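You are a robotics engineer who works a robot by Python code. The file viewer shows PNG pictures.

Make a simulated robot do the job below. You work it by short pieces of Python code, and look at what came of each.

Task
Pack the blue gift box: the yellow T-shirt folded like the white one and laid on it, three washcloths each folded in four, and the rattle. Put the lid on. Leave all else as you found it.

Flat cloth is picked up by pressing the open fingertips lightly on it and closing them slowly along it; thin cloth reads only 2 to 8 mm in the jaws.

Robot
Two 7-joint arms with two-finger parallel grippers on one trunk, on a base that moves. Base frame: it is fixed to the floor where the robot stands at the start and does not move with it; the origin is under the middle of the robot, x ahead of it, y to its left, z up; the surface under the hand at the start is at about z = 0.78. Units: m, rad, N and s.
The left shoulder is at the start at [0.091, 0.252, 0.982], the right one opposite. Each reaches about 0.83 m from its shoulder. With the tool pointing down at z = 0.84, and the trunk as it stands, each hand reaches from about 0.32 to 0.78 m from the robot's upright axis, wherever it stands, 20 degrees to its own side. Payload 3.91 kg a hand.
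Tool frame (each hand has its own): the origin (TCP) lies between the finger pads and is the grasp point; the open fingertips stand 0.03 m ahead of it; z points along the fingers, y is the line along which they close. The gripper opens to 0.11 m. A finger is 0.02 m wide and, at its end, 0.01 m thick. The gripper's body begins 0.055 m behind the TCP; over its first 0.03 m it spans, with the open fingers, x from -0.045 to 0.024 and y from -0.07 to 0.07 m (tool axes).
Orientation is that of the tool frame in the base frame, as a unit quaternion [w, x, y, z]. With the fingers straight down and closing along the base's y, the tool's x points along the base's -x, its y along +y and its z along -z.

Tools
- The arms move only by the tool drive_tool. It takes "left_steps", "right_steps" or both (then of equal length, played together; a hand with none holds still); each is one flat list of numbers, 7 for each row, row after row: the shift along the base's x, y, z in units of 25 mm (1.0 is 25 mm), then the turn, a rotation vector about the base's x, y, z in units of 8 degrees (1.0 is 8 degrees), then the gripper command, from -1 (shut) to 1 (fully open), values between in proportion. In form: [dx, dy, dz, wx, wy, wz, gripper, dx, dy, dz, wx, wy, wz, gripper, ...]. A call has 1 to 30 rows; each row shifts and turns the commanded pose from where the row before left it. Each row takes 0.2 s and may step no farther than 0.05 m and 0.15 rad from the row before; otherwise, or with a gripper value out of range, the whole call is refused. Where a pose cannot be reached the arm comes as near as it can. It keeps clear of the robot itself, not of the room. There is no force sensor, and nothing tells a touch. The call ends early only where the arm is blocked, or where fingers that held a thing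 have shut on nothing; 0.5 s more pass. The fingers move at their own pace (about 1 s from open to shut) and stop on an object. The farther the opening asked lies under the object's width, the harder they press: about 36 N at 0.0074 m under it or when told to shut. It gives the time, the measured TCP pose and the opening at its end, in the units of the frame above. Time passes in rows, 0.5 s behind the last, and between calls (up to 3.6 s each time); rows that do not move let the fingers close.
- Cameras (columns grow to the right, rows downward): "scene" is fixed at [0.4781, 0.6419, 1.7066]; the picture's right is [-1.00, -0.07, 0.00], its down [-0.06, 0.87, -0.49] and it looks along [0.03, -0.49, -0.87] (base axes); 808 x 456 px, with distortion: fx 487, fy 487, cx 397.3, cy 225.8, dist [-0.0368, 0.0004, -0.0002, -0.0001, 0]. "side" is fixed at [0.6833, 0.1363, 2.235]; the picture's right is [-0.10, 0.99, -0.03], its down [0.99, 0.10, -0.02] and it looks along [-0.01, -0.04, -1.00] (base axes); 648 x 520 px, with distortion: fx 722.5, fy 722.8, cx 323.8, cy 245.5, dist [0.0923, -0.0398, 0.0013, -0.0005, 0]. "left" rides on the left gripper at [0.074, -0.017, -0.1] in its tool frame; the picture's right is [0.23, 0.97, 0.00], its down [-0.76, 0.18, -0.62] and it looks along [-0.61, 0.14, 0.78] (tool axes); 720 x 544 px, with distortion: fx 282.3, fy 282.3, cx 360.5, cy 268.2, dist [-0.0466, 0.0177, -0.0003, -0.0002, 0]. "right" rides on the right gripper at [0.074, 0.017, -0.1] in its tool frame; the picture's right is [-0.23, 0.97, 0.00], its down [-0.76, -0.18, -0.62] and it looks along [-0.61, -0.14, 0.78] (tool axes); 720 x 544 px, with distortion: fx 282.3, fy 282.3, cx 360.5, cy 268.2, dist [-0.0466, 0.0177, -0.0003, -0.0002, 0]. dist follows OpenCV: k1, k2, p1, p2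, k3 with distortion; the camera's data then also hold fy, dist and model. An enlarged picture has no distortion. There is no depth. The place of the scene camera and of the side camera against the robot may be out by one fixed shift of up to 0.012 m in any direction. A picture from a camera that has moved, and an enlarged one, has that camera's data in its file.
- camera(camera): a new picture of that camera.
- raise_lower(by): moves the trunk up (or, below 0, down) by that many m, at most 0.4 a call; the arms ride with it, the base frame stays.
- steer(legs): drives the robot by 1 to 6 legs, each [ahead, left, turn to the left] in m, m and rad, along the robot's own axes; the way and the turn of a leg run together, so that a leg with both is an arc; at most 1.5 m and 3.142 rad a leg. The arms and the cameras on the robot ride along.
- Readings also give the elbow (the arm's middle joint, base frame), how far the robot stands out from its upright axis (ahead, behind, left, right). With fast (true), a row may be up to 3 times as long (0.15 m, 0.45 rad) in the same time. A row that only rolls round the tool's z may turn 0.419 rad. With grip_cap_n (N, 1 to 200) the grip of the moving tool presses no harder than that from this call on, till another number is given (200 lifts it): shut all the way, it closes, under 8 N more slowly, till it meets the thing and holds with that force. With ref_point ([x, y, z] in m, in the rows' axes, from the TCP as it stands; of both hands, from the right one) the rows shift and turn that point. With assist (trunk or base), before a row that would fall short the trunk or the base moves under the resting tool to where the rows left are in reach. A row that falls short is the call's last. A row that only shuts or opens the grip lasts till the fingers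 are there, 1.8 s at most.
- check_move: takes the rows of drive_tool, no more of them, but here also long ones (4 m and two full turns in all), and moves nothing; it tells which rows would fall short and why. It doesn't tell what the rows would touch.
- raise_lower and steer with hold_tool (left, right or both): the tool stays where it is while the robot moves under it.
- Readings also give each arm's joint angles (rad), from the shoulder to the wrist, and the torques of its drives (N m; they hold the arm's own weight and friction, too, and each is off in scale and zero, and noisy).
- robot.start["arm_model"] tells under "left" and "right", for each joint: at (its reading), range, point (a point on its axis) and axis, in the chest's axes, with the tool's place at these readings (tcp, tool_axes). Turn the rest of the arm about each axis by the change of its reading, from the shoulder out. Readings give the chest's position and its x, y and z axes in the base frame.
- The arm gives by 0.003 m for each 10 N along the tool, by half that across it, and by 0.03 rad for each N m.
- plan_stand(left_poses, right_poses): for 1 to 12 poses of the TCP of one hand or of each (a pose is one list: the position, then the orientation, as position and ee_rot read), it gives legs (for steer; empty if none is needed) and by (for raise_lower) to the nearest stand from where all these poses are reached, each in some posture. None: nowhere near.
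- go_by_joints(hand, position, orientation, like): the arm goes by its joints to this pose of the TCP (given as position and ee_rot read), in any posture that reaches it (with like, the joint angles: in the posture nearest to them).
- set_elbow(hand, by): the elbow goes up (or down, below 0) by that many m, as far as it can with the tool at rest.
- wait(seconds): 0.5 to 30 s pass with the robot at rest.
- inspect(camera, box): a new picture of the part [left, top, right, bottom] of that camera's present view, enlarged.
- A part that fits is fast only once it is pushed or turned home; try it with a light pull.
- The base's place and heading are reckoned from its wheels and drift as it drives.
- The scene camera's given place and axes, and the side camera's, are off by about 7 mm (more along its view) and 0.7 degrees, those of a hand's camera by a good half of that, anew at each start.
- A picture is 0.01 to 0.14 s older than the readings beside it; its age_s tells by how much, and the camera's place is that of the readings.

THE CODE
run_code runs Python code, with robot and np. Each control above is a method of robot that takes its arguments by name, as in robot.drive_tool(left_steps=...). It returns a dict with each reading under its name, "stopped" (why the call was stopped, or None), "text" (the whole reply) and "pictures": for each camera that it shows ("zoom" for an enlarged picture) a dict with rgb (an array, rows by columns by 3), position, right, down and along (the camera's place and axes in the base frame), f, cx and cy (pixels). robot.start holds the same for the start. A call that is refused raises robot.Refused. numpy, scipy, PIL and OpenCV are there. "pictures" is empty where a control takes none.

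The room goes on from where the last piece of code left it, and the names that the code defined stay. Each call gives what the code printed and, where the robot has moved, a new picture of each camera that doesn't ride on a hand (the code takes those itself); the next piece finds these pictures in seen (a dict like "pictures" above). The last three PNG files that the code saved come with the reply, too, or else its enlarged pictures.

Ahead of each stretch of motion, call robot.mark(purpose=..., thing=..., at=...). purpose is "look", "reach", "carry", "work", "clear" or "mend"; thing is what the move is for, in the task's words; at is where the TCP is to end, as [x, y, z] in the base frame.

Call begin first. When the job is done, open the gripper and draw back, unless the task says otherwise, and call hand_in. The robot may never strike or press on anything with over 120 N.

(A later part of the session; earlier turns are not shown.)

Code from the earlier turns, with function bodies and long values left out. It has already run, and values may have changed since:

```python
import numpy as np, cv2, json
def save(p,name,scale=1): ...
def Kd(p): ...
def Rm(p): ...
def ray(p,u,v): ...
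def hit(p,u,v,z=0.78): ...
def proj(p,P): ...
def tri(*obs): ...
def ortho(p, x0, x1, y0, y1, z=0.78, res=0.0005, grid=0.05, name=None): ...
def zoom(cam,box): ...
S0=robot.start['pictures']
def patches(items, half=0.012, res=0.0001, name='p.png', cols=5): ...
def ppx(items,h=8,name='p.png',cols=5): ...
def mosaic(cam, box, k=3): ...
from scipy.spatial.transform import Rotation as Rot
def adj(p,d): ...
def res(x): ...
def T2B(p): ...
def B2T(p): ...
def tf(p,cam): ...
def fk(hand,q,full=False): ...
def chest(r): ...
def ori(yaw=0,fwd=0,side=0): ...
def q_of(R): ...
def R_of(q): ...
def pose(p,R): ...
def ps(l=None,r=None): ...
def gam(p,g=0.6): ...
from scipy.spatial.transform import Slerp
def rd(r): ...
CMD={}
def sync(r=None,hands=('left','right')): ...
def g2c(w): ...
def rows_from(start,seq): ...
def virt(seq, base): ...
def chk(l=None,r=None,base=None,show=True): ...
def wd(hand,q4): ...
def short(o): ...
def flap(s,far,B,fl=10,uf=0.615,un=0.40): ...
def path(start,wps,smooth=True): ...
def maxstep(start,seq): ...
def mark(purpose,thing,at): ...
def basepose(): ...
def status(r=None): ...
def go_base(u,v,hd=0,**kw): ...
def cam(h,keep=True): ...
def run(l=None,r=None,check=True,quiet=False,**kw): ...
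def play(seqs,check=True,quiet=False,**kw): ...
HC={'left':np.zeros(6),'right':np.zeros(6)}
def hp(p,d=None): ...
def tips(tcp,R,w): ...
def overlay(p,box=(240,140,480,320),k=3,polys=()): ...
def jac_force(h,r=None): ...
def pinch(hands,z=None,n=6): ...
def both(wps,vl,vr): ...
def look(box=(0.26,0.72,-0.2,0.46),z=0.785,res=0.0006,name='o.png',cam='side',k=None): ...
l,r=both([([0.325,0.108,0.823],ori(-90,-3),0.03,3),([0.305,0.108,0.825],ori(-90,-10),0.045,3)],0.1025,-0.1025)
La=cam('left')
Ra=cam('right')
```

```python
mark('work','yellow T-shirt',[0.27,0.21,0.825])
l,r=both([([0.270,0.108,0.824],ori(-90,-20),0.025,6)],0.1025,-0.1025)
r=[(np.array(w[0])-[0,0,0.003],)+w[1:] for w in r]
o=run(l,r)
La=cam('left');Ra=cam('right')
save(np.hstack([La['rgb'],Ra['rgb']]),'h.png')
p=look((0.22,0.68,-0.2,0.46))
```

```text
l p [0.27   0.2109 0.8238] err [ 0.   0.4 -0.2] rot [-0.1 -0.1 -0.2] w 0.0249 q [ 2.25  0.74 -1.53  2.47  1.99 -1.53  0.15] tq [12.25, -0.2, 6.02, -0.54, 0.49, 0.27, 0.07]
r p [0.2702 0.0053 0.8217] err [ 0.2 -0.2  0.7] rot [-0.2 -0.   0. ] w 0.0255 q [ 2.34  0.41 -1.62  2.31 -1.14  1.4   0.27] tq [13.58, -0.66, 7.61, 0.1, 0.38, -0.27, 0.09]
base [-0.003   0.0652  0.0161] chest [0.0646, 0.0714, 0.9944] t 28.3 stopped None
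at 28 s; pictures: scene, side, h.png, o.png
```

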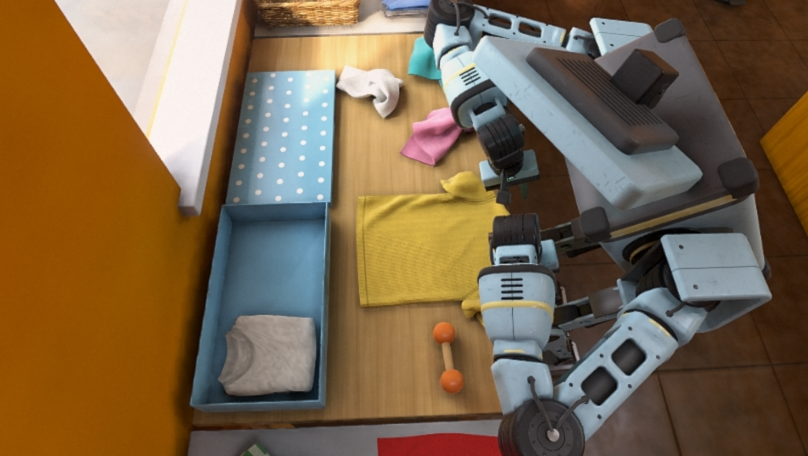

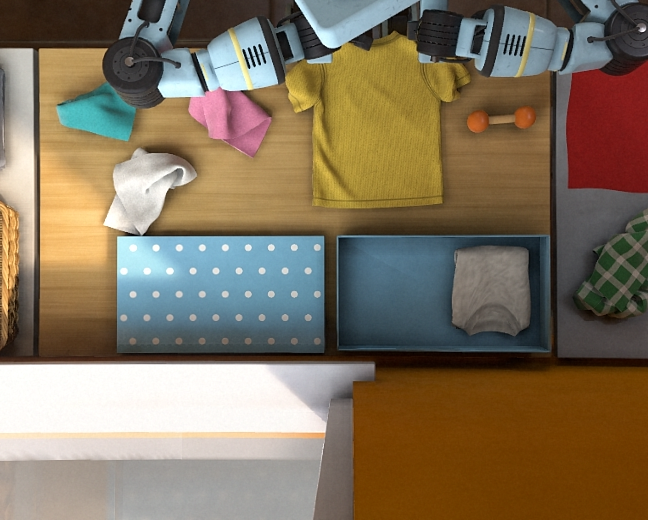

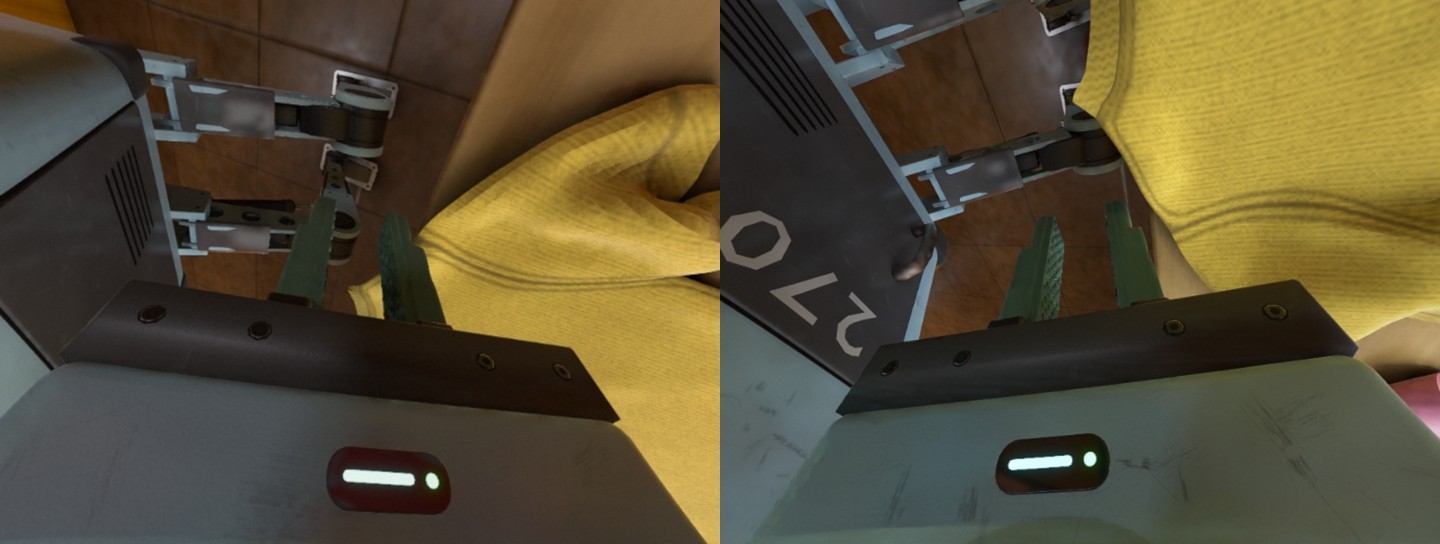

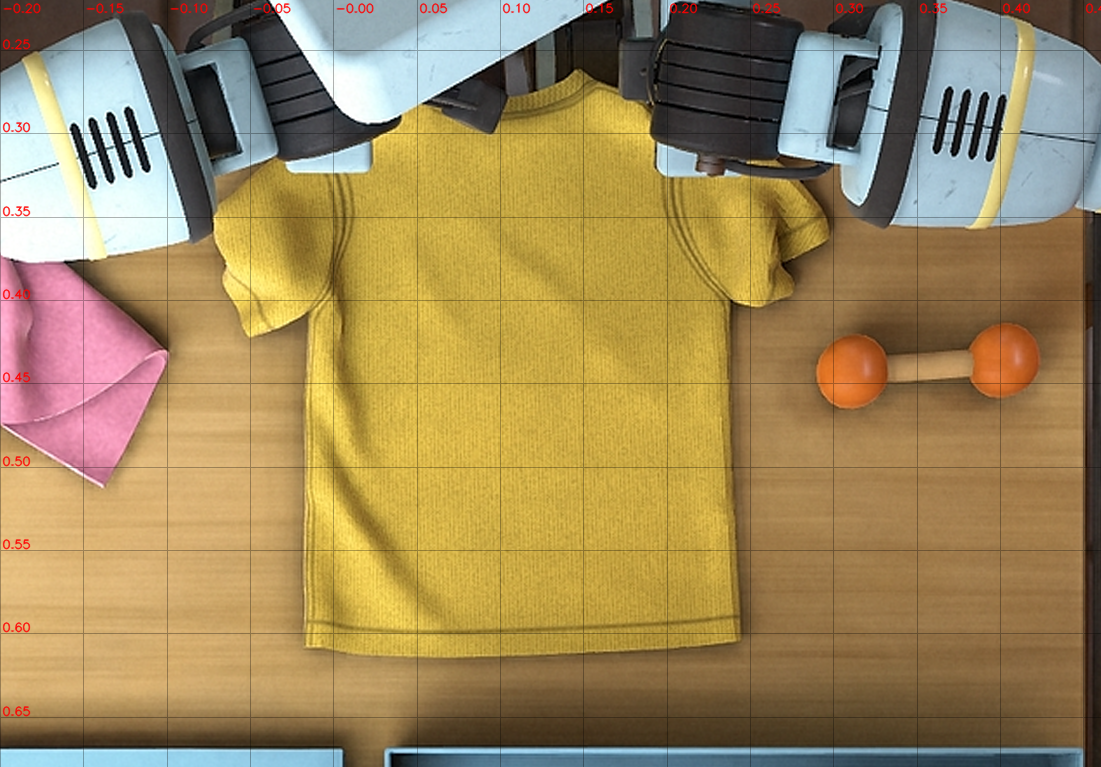

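```python
mark('reach','yellow T-shirt',[0.59,-0.003,0.815])
l=[([0.30,0.215,0.87],ori(-80,-10),0.03,3),([0.50,0.15,0.90],ori(-35,5),0.032,8),([0.588,-0.003,0.855],ori(0,4),0.032,8)]
r=[([0.29,-0.005,0.87],ori(-80,-10),0.03,3),([0.345,-0.05,0.885],ori(-35,0),0.04,8),([0.355,-0.058,0.865],ori(-5,0),0.045,8)]
o=run(l,r)
La=cam('left');Ra=cam('right')
save(np.hstack([La['rgb'],Ra['rgb']]),'h.png')
p=look((0.22,0.68,-0.2,0.46))
```

```text
l p [ 0.5875 -0.0033  0.8548] err [-0.5 -0.3 -0.2] rot [ 0.2 -0.   0.2] w 0.0308 q [ 2.39 -0.08 -1.66  1.04  1.71 -1.54  1.12] tq [20.58, 1.67, 6.19, -1.18, -0.06, 0.23, 0.11]
r p [ 0.3552 -0.0576  0.8646] err [ 0.2  0.4 -0.4] rot [0.  0.1 0.1] w 0.0445 q [ 2.3   0.64 -1.4   2.34 -1.36  1.68 -1.34] tq [14.08, 0.26, 7.45, -0.4, 0.16, -0.13, 0.08]
base [-0.0029  0.0652  0.0161] chest [0.0648, 0.0715, 0.9951] t 32.6 stopped None
at 33 s; pictures: scene, side, h.png, o.png
```

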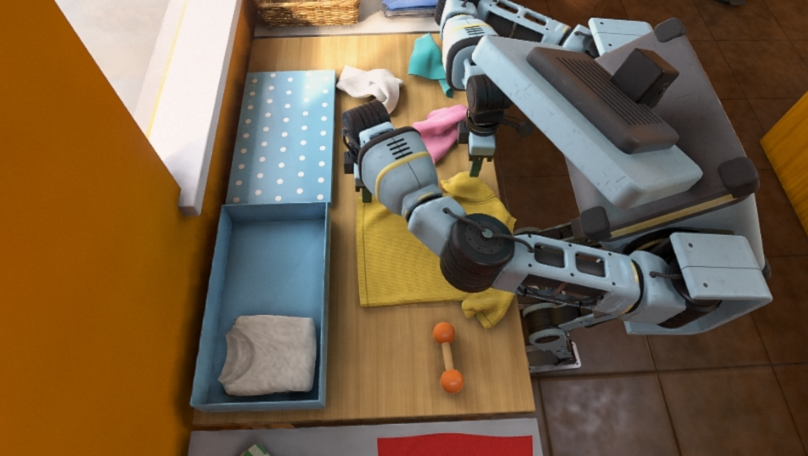

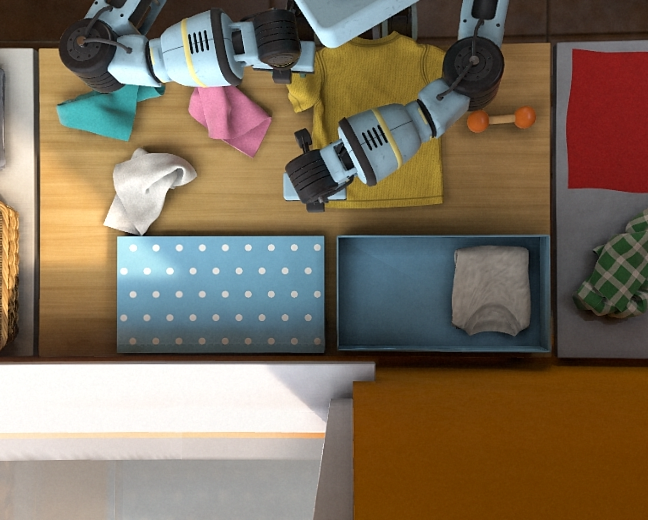

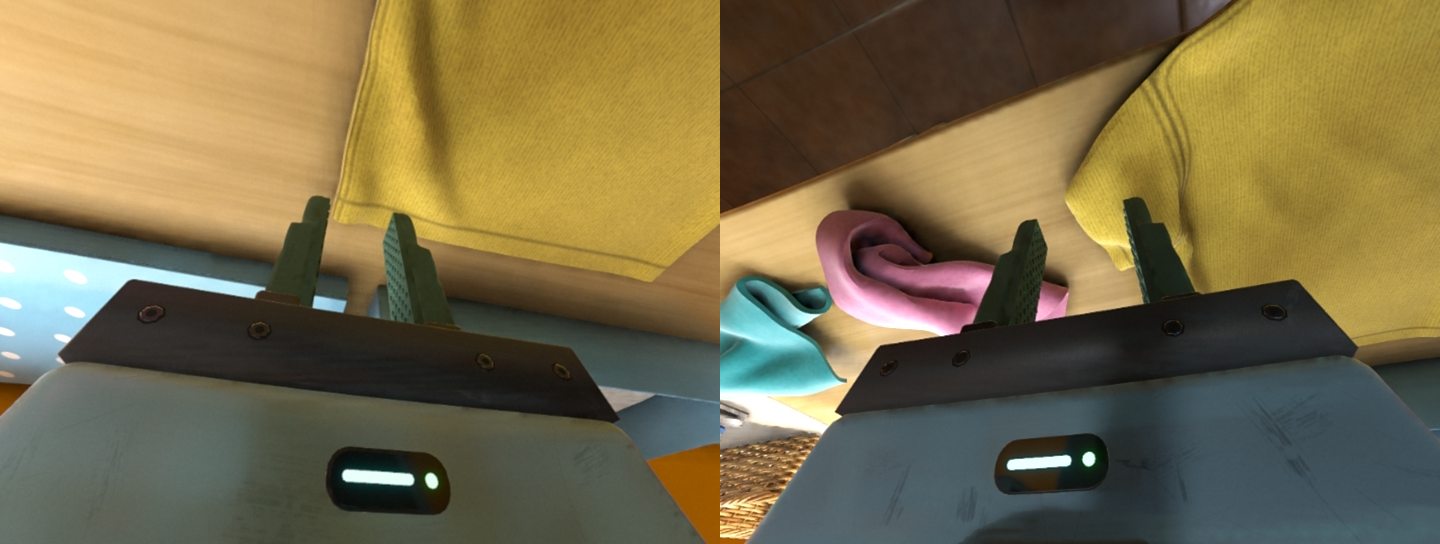

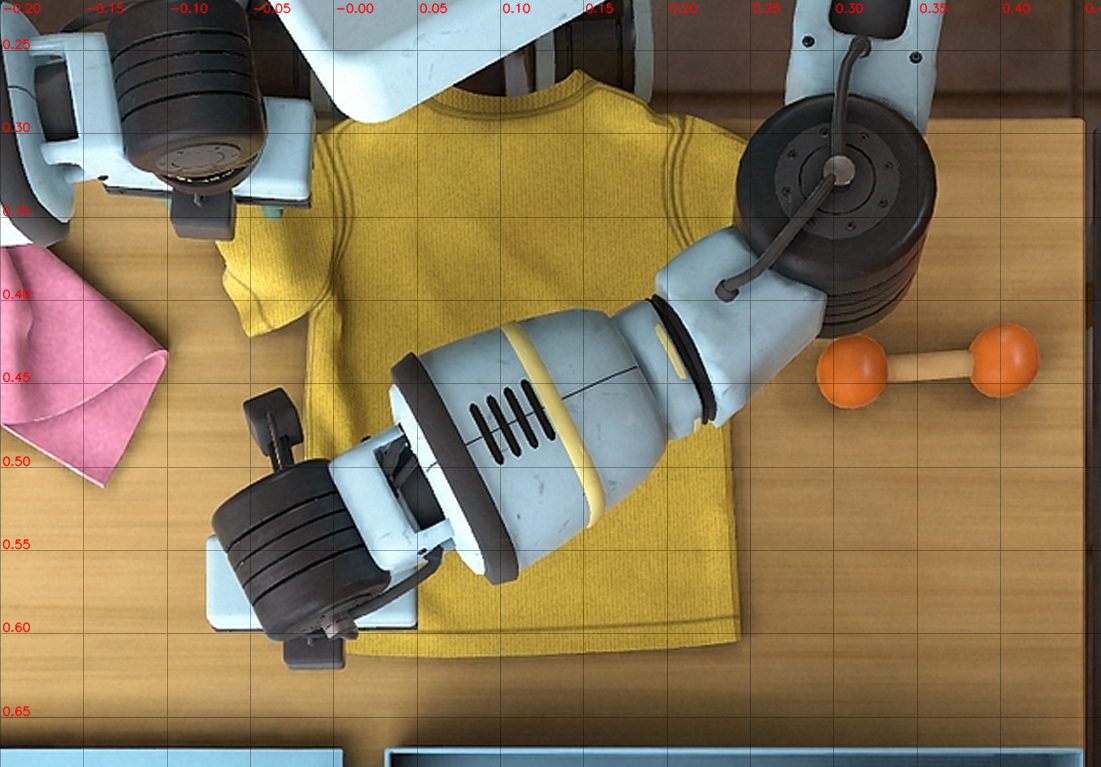

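```python
def planview(q,tcp,R,w,z=0.786,half=0.075,res=0.00028):
    u0,v0=tcp[0]-half,tcp[1]-half
    im=ortho(q,u0,u0+2*half,v0,v0+2*half,z=z,res=res,grid=0.02)
    for f in tips(np.array(tcp,float),R,w):
        uv=np.stack([(f[:,1]-v0)/res,(f[:,0]-u0)/res],1)
        cv2.polylines(im,[np.round(uv*8).astype(np.int32)],True,(255,0,0),1,cv2.LINE_AA,3)
    return im[:535,:535]
# align hand cameras to their fingertips (about 2 mm sideways)
HC['left'][:3]=[-0.0005,0.0012,0]; HC['right'][:3]=[0,-0.002,0]
a=planview(hp(La),[0.588,-0.004,0.815],ori(0,4),0.032); b=planview(hp(Ra),[0.355,-0.058,0.815],ori(-5),0.045,z=0.795)
save(np.hstack([a,b]),'h.png')
save(zoom('scene',[425,160,530,240]),'z.png')
save(zoom('scene',[440,270,545,340]),'z2.png')
```

```text
at 33 s; pictures: h.png, z.png, z2.png
```

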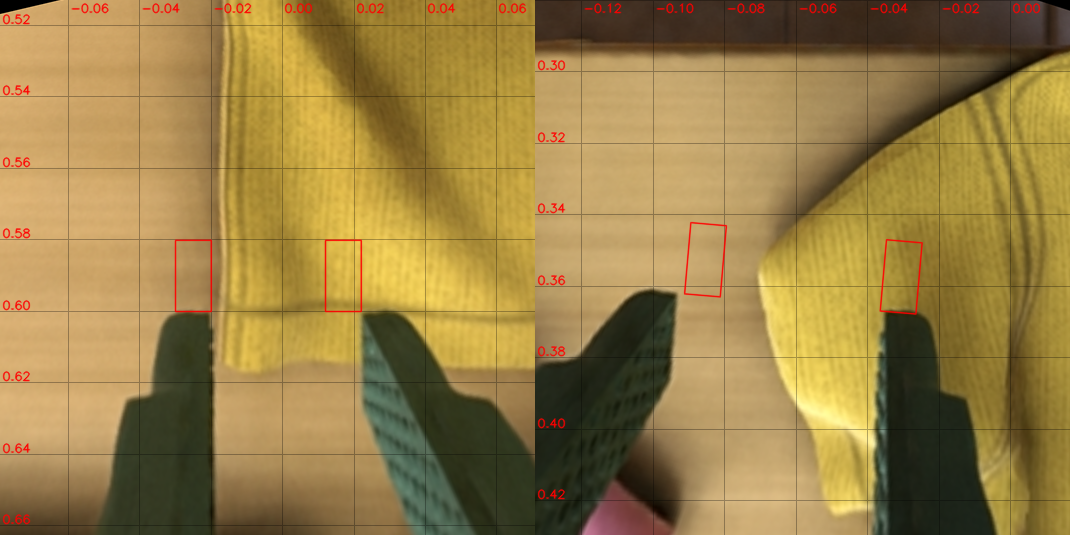

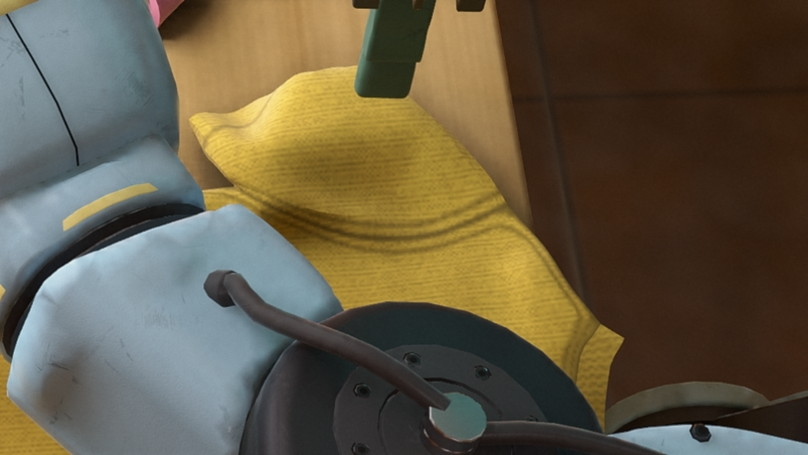

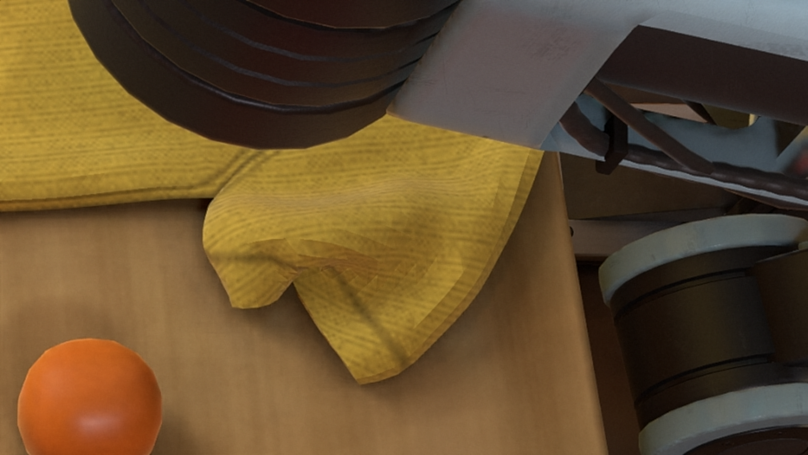

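```python
o=run([([0.594,-0.004,0.825],ori(0,4),0.032,3),([0.594,-0.004,0.8115],ori(0,4),0.032,3)],[([0.357,-0.059,0.828],ori(-5),0.042,3),([0.357,-0.059,0.8095],ori(-5),0.042,3)])
La=cam('left');Ra=cam('right')
el=[B2T(o[h+'_position'])[2]-CMD[h][0][2] for h in ('left','right')]
if min(el)>0.0012:
    o=pinch(('left','right'),n=5)
Lb=cam('left');Rb=cam('right')
save(np.vstack([np.hstack([overlay(La,k=2),overlay(Ra,k=2)]),np.hstack([overlay(Lb,k=2),overlay(Rb,k=2)])]),'h.png')
p=look((0.22,0.68,-0.2,0.46))
```

```text
l p [ 0.5937 -0.0039  0.8161] err [-0.3  0.1  4.6] rot [ 0.3 -0.3  0.2] w 0.0308 q [ 2.33 -0.09 -1.69  1.02  1.66 -1.49  1.11] tq [14.56, -0.18, 3.72, -0.68, 0.16, 0.18, 0.08]
r p [ 0.3567 -0.0584  0.8134] err [-0.3  0.6  3.9] rot [ 0.2 -0.3 -0.1] w 0.0412 q [ 2.22  0.65 -1.5   2.37 -1.52  1.62 -1.34] tq [10.96, 0.03, 5.59, 1.29, 0.25, -0.16, -0.01]
base [-0.003   0.0652  0.0161] chest [0.0643, 0.0714, 0.9938] t 34.0 stopped None
l p [ 0.5934 -0.0034  0.8162] err [-0.6  0.6  4.7] rot [ 0.2 -0.1 -0. ] w 0.0034 q [ 2.32 -0.09 -1.68  1.02  1.66 -1.5   1.11] tq [15.53, -0.32, 4.12, -0.2, 0.29, 0.39, 0.15]
r p [ 0.3562 -0.0578  0.8131] err [-0.8  1.2  3.6] rot [ 0.4 -0.4 -0.1] w 0.0059 q [ 2.22  0.66 -1.49  2.37 -1.52  1.62 -1.34] tq [11.22, 0.45, 4.56, 0.27, 0.39, 0.52, 0.03]
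base [-0.003   0.0652  0.0161] chest [0.0642, 0.0718, 0.9936] t 41.4 stopped None
at 41 s; pictures: scene, side, h.png, o.png
```

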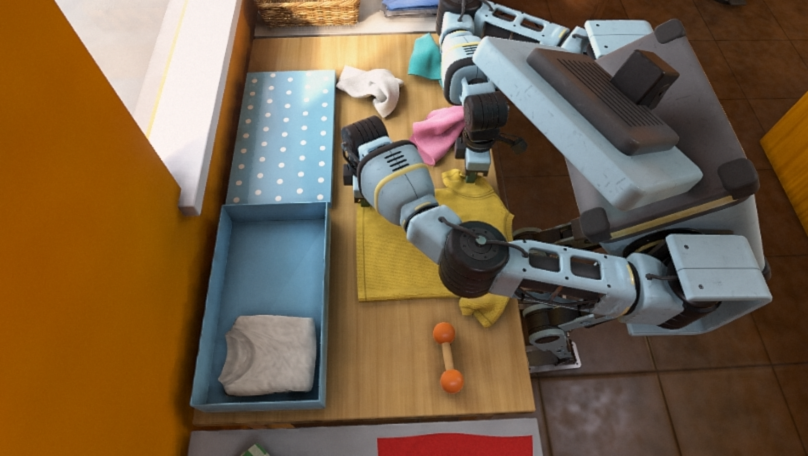

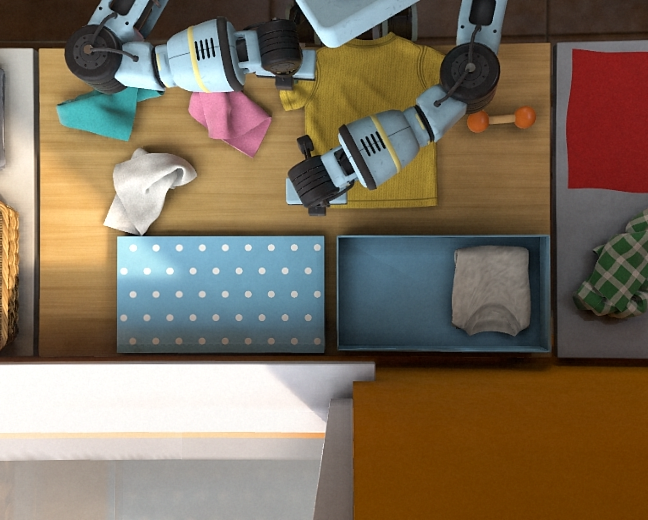

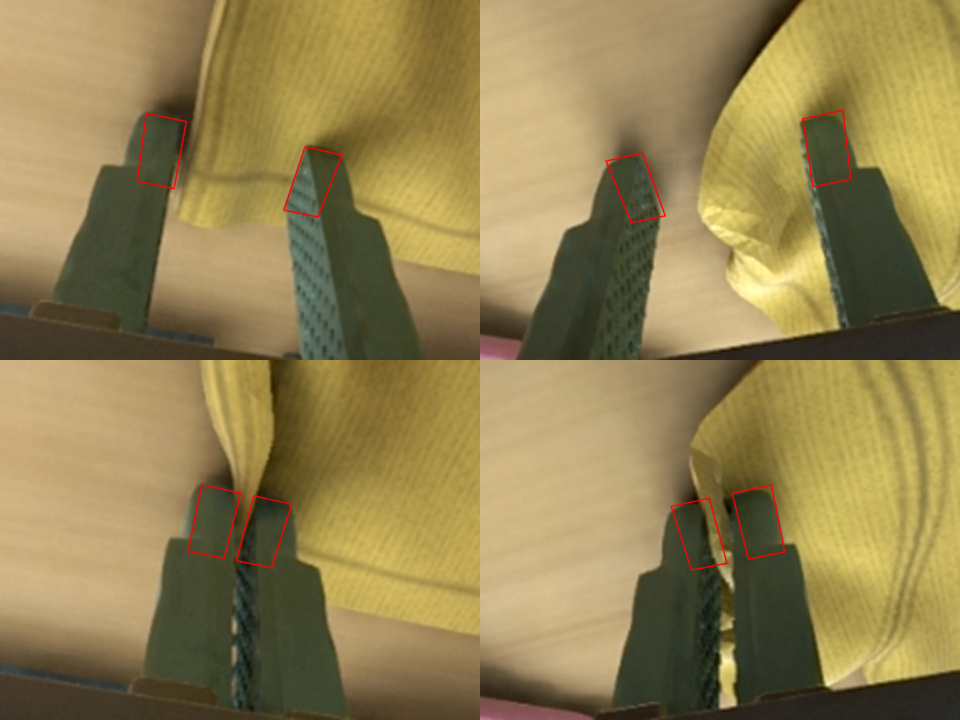

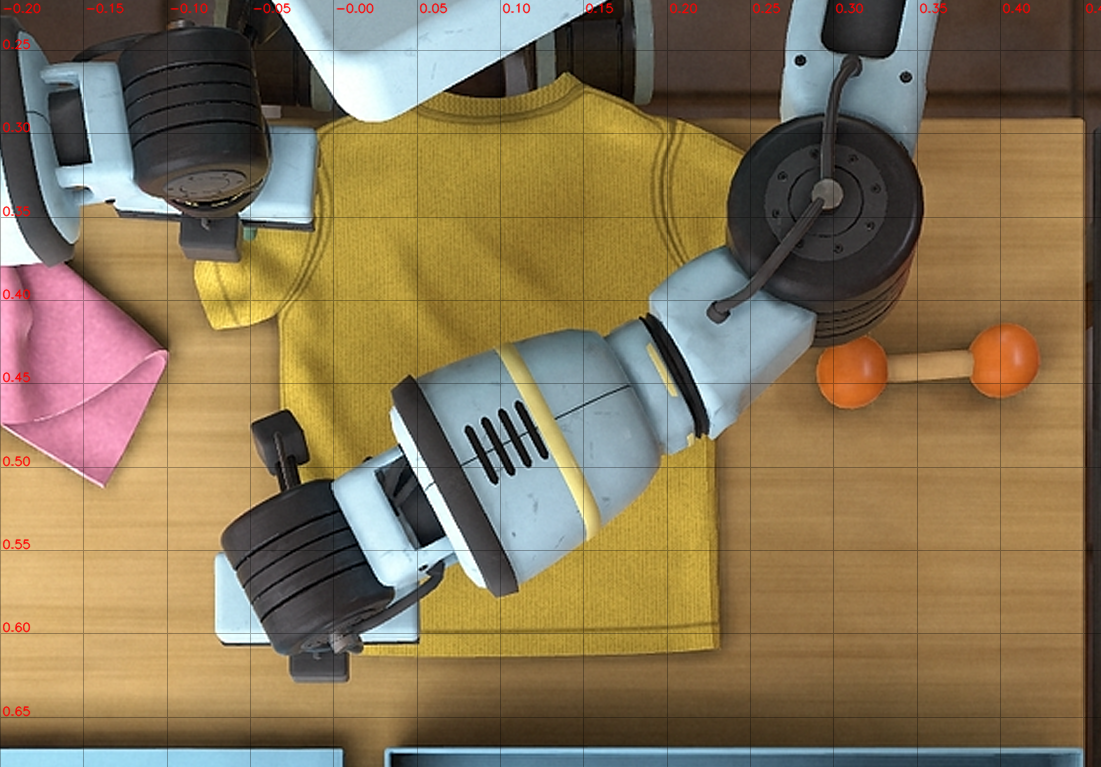

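```python
def arc(p0,p1,h,n,R0,R1,g=0.0,z1=None):
    "rows on a half ellipse from p0 to p1 with height h"
    p0=np.array(p0,float);p1=np.array(p1,float); sl=Slerp([0,1],Rot.from_matrix([R0,R1])); out=[]
    for i in range(1,n+1):
        s=i/n; a=np.pi*(0.85*s+0.15*(3*s*s-2*s**3)); f=(1-np.cos(a))/2
        p=p0+(p1-p0)*f; p[2]+=h*np.sin(a)
        out.append((p,sl(s).as_matrix(),g))
    return out
mark('work','yellow T-shirt',[0.594,0.046,0.828])
o=play({'left':arc([0.594,-0.004,0.816],[0.594,0.047,0.829],0.024,14,ori(0,4),ori(0,4,-8)),
        'right':arc([0.357,-0.059,0.813],[0.357,0.093,0.828],0.058,14,ori(-5),ori(0,0,-5))})
La=cam('left');Ra=cam('right')
save(np.hstack([La['rgb'],Ra['rgb']]),'h.png')
p=look((0.22,0.68,-0.2,0.46))
```

```text
l p [0.594  0.0476 0.8295] err [0.  0.6 0.5] rot [-0.1  0.1 -0.1] w 0.0031 q [ 2.32  0.16 -1.63  1.28  1.68 -1.41  1.12] tq [19.92, 0.01, 7.25, -0.95, 0.1, 0.36, 0.1]
r p [0.3566 0.0928 0.8283] err [-0.4 -0.2  0.3] rot [ 0.1  0.  -0.2] w 0.0036 q [ 2.31  0.1  -1.54  1.98 -1.44  1.65 -1.26] tq [14.67, 0.59, 7.99, 0.18, 0.13, -0.07, 0.03]
base [-0.003   0.0652  0.0161] chest [0.0648, 0.0713, 0.9942] t 44.7 stopped None
at 46 s; pictures: scene, side, h.png, o.png
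```

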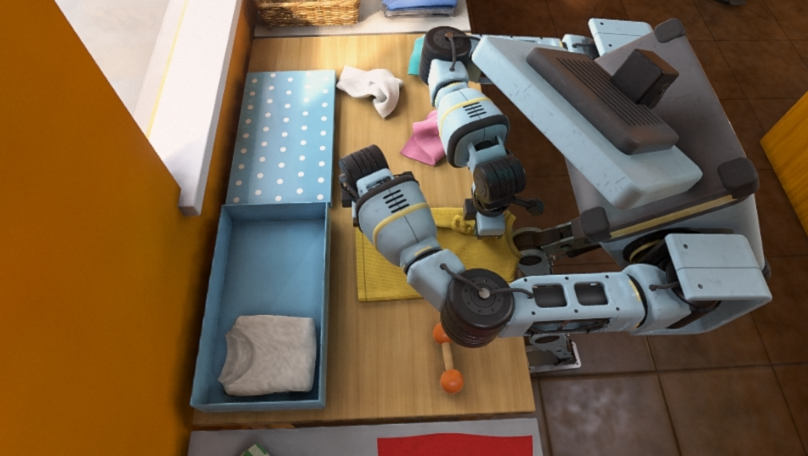

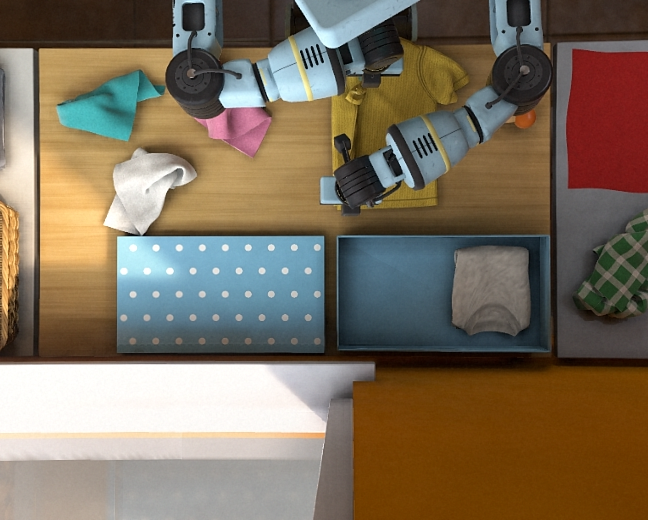

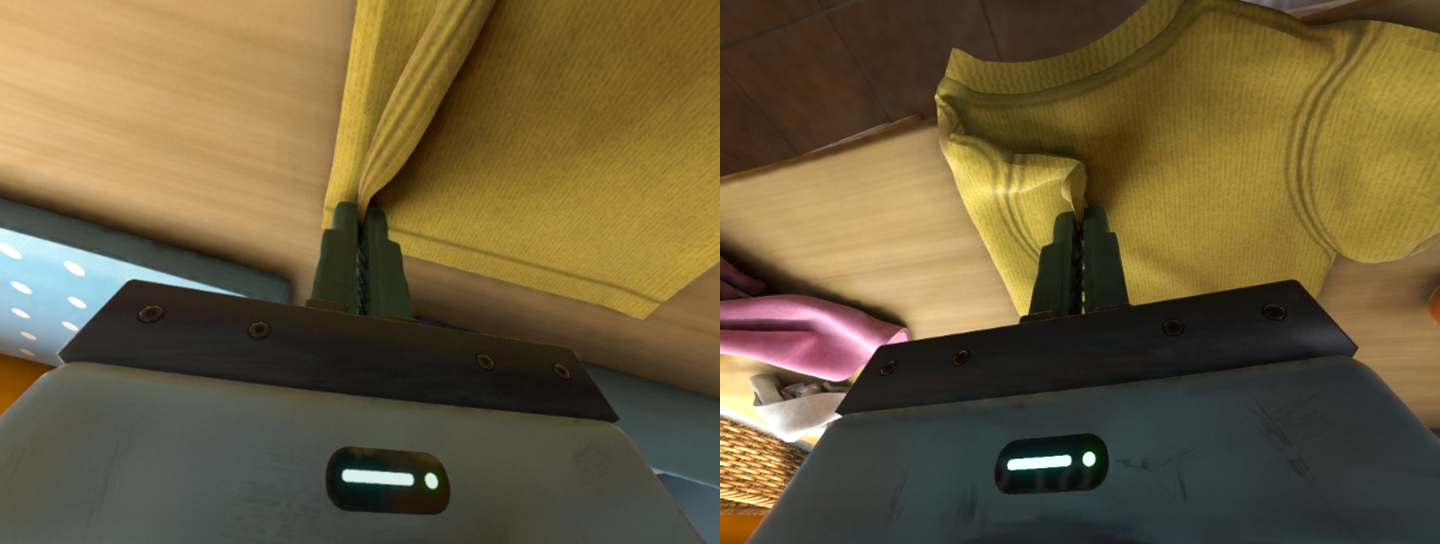

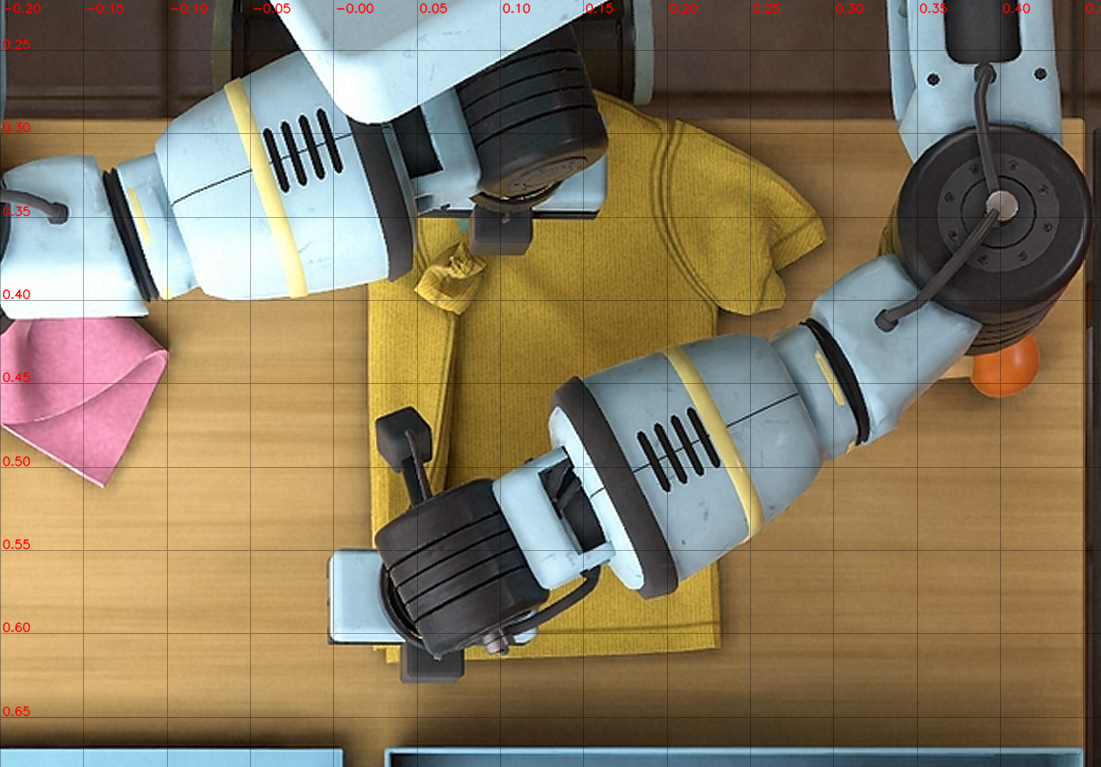

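```python
status()
mark('clear','yellow T-shirt',[0.594,0.095,0.825])
o=run([([0.594,0.062,0.826],ori(0,4,0),0.025,3),([0.594,0.094,0.8245],ori(0,4,8),0.028,5)],
      [([0.360,0.110,0.826],ori(0,0,0),0.028,3),([0.364,0.155,0.824],ori(0,0,10),0.03,5)])
La=cam('left');Ra=cam('right')
save(np.hstack([La['rgb'],Ra['rgb']]),'h.png')
p=look((0.22,0.68,-0.1,0.36),res=0.0007)
```

```text
l p [0.594  0.0476 0.8295] err [0.  0.6 0.5] rot [-0.1  0.1 -0.1] w 0.0031 q [ 2.32  0.16 -1.63  1.28  1.68 -1.41  1.12] tq [19.92, 0.01, 7.25, -0.95, 0.1, 0.36, 0.1]
r p [0.3566 0.0928 0.8283] err [-0.4 -0.2  0.3] rot [ 0.1  0.  -0.2] w 0.0036 q [ 2.31  0.1  -1.54  1.98 -1.44  1.65 -1.26] tq [14.67, 0.59, 7.99, 0.18, 0.13, -0.07, 0.03]
base [-0.003   0.0652  0.0161] chest [0.0648, 0.0713, 0.9942] t 44.7 stopped None
l p [0.5934 0.0945 0.8245] err [-0.6  0.5  0. ] rot [-0.   0.1 -0.1] w 0.0283 q [ 2.38  0.13 -1.74  1.26  1.66 -1.57  1.11] tq [20.84, 0.85, 7.15, -1.53, -0.02, -0.01, 0.07]
r p [0.364  0.1557 0.8247] err [-0.   0.7  0.7] rot [-0.2 -0.2 -0. ] w 0.0308 q [ 2.23  0.06 -1.49  1.92 -1.58  1.48 -1.28] tq [15.52, 0.45, 8.49, 0.6, 0.07, -0.27, 0.11]
base [-0.003   0.0652  0.0161] chest [0.065, 0.0713, 0.9937] t 48.1 stopped None
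at 48 s; pictures: scene, side, h.png, o.png
```

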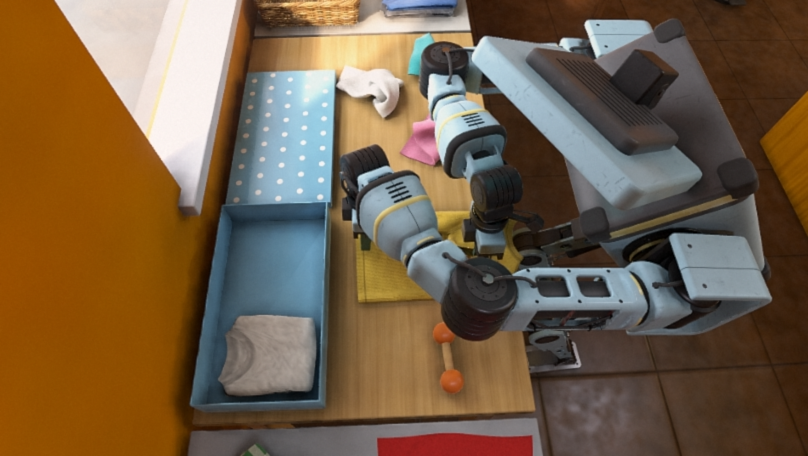

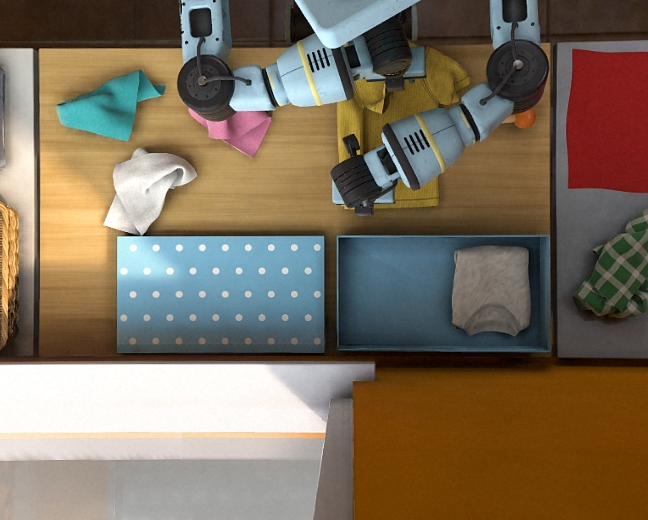

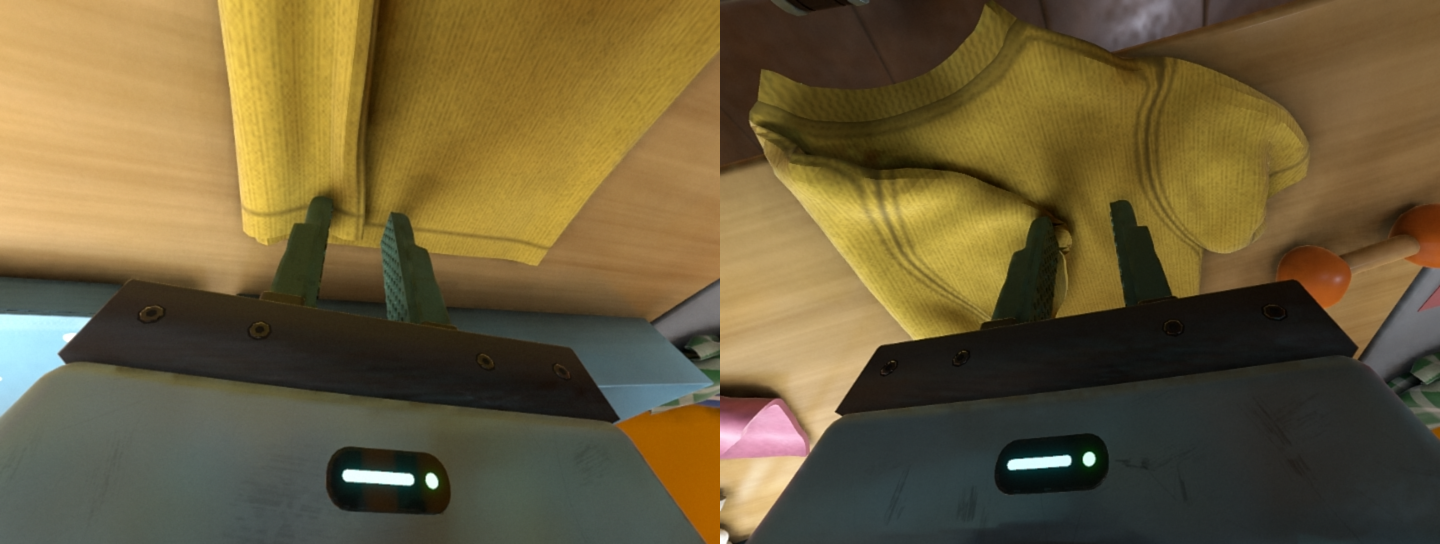

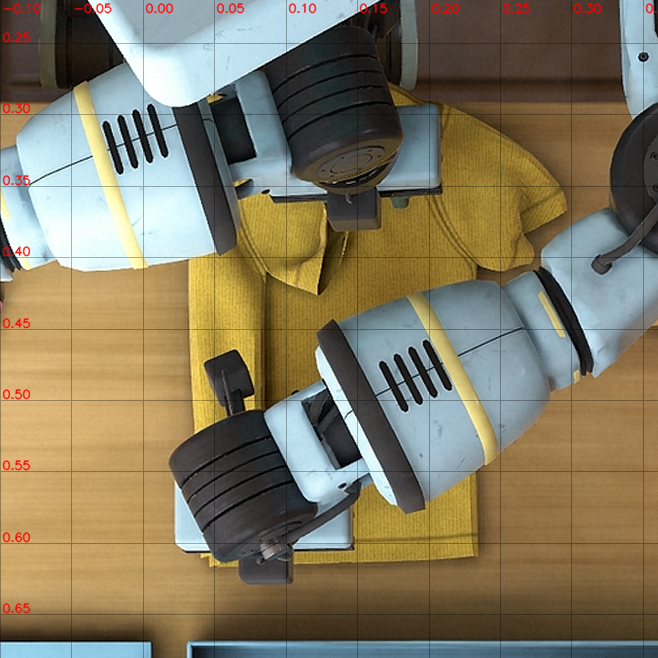

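```python
B=(-0.003,0.165,0)
print(short(chk([([0.594,0.221,0.86],ori(0,4)),([0.594,0.221,0.812],ori(0,4)),([0.594,0.17,0.83],ori(0,4,5)),([0.594,0.125,0.825],ori(0,4,-5))],
 [([0.352,0.283,0.86],ori(-15)),([0.352,0.283,0.81],ori(-15)),([0.355,0.09,0.83],ori(0,0,5)),([0.36,0.05,0.825],ori(0,0,-10))],base=B,show=False)))
mark('reach','yellow T-shirt',[0.594,0.221,0.815])
o=run([([0.594,0.099,0.845],ori(0,4,5),0.03,2),([0.594,0.121,0.862],ori(0,4,0),0.031,3)],[([0.362,0.160,0.846],ori(-5,0,7),0.031,2),([0.352,0.183,0.865],ori(-15,0,0),0.034,3)])
o=go_base(-0.003,0.165,0)
La=cam('left');Ra=cam('right')
a=planview(hp(La),[0.594,0.221,0.815],ori(0,4),0.031); b=planview(hp(Ra),[0.352,0.283,0.815],ori(-15),0.034,z=0.79)
save(np.hstack([a,b]),'h.png')
p=look((0.22,0.68,-0.1,0.36),res=0.0007)
```

```text
OK
l p [0.5941 0.1206 0.8624] err [ 0.1 -0.4  0.4] rot [ 0.   0.2 -0. ] w 0.0311 q [ 2.41  0.28 -1.65  1.36  1.7  -1.55  1.08] tq [20.71, 0.82, 7.32, -0.72, 0.03, 0.05, 0.14]
r p [0.3518 0.1826 0.8652] err [-0.2 -0.4  0.2] rot [-0.2 -0.2  0.1] w 0.0336 q [ 2.35 -0.12 -1.46  1.73 -1.43  1.64 -1.02] tq [14.73, 1.9, 8.65, -0.3, 0.03, -0.15, 0.04]
base [-0.003   0.0652  0.0161] chest [0.065, 0.0712, 0.9937] t 49.5 stopped None
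l p [0.5944 0.227  0.8622] err [0. 0. 0.] rot [0. 0. 0.] w 0.0311 q [ 2.41  0.28 -1.65  1.37  1.7  -1.55  1.08] tq [20.37, 0.53, 7.36, -1.24, 0.02, 0.14, 0.08]
r p [0.3525 0.2878 0.8648] err [0. 0. 0.] rot [0. 0. 0.] w 0.0336 q [ 2.35 -0.12 -1.46  1.73 -1.43  1.64 -1.02] tq [15.14, 1.56, 8.88, -0.19, 0.12, -0.08, 0.06]
base [-0.0085  0.1693  0.3025] chest [0.055, 0.1757, 0.9936] t 51.3 stopped None
at 51 s; pictures: scene, side, h.png, o.png
```

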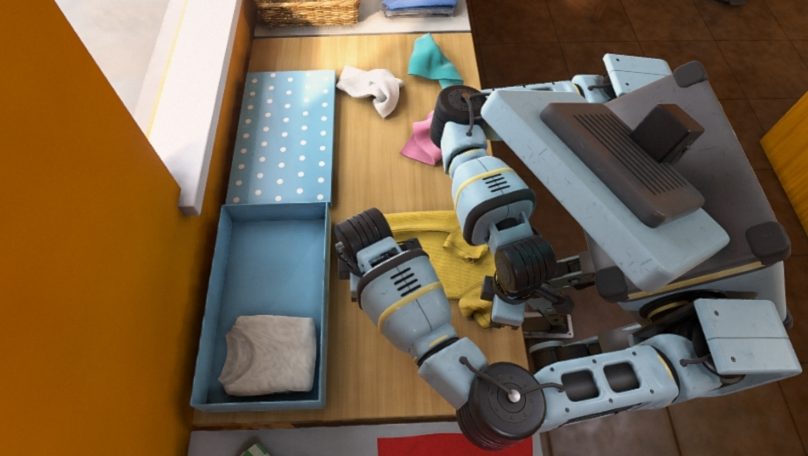

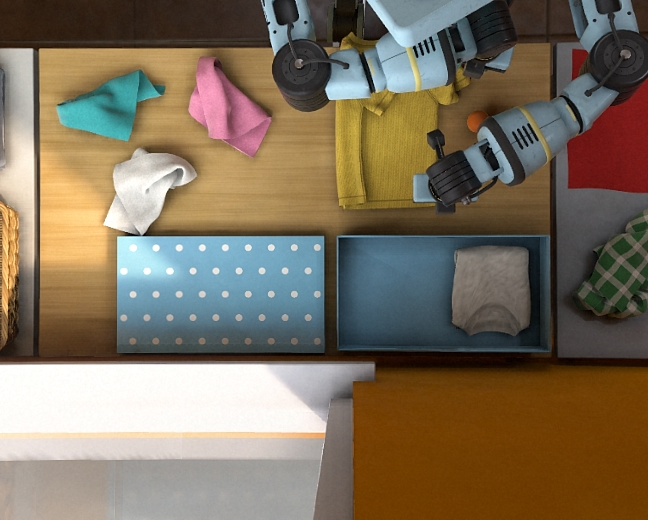

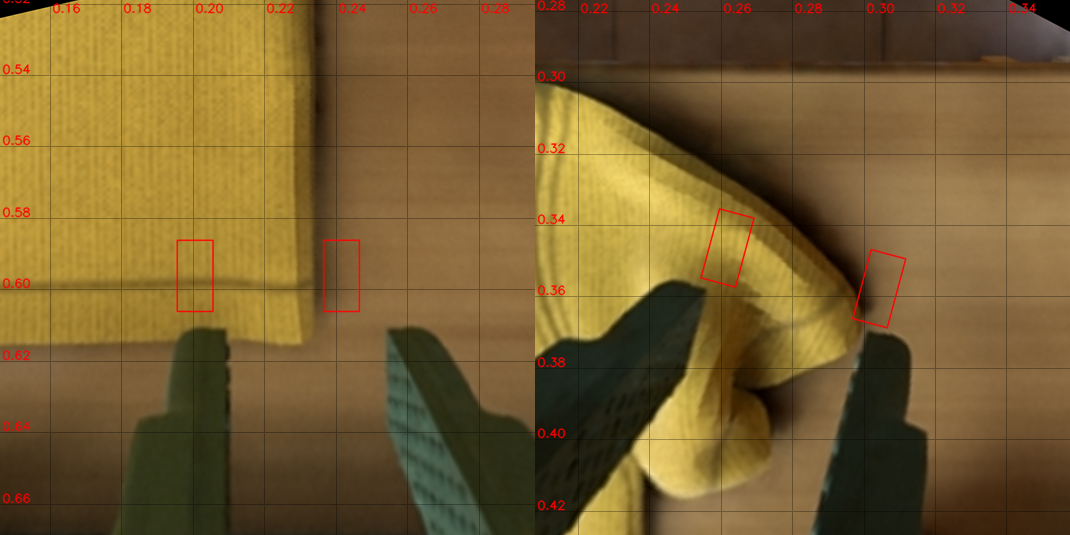

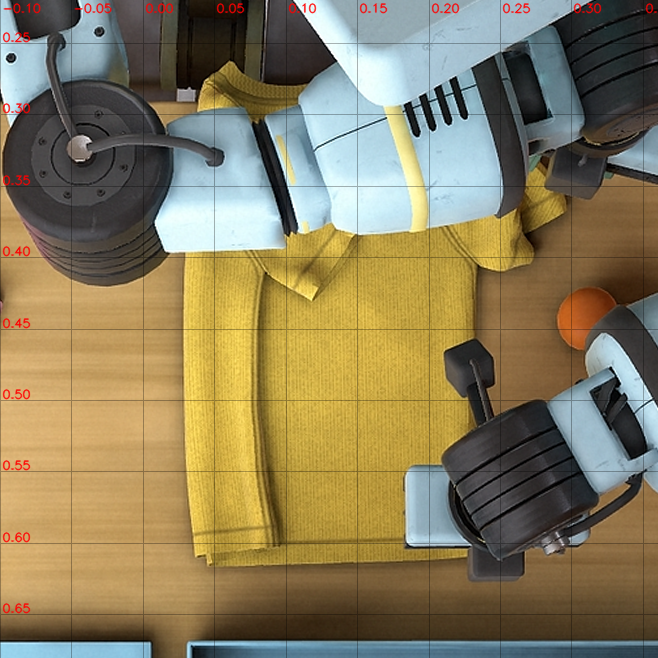

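```python
o=run([([0.596,0.2215,0.826],ori(0,4),0.031,3),([0.596,0.2215,0.812],ori(0,4),0.031,3)],[([0.361,0.286,0.828],ori(-22),0.037,3),([0.361,0.286,0.8092],ori(-22),0.037,3)])
La=cam('left');Ra=cam('right')
el=[B2T(o[h+'_position'])[2]-CMD[h][0][2] for h in ('left','right')]
if min(el)>0.0012:
    o=pinch(('left','right'),n=4)
Lb=cam('left');Rb=cam('right')
save(np.vstack([np.hstack([overlay(La,k=2),overlay(Ra,k=2)]),np.hstack([overlay(Lb,k=2),overlay(Rb,k=2)])]),'h.png')
p=look((0.22,0.68,-0.1,0.36),res=0.0007)
```

```text
l p [0.5956 0.221  0.8158] err [-0.4 -0.5  3.8] rot [-0.1 -0.4  0.1] w 0.0311 q [ 2.33  0.27 -1.68  1.38  1.63 -1.48  1.1 ] tq [15.73, -1.12, 5.26, -0.35, 0.14, 0.4, 0.07]
r p [0.3614 0.2867 0.814 ] err [0.4 0.7 4.8] rot [-0.3  0.2 -0.2] w 0.0367 q [ 2.27 -0.11 -1.55  1.73 -1.51  1.58 -0.91] tq [11.71, -1.04, 5.61, 0.29, 0.09, -0.34, 0.05]
base [-0.0085  0.1696  0.3025] chest [0.0541, 0.1755, 0.994] t 52.7 stopped None
l p [0.595  0.2205 0.8159] err [-1.  -1.   3.9] rot [-0.5 -0.2  0.1] w 0.0053 q [ 2.33  0.27 -1.67  1.38  1.63 -1.48  1.1 ] tq [16.78, 0.43, 4.84, -0.67, -0.02, -0.25, 0.08]
r p [0.3604 0.2859 0.8138] err [-0.6 -0.1  4.6] rot [-0.2  0.3 -0.2] w 0.0056 q [ 2.27 -0.11 -1.55  1.73 -1.51  1.58 -0.91] tq [12.21, 0.11, 5.87, -0.09, -0.35, -0.58, 0.01]
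base [-0.0085  0.1696  0.3025] chest [0.0541, 0.1751, 0.9938] t 59.7 stopped None
at 60 s; pictures: scene, side, h.png, o.png
```

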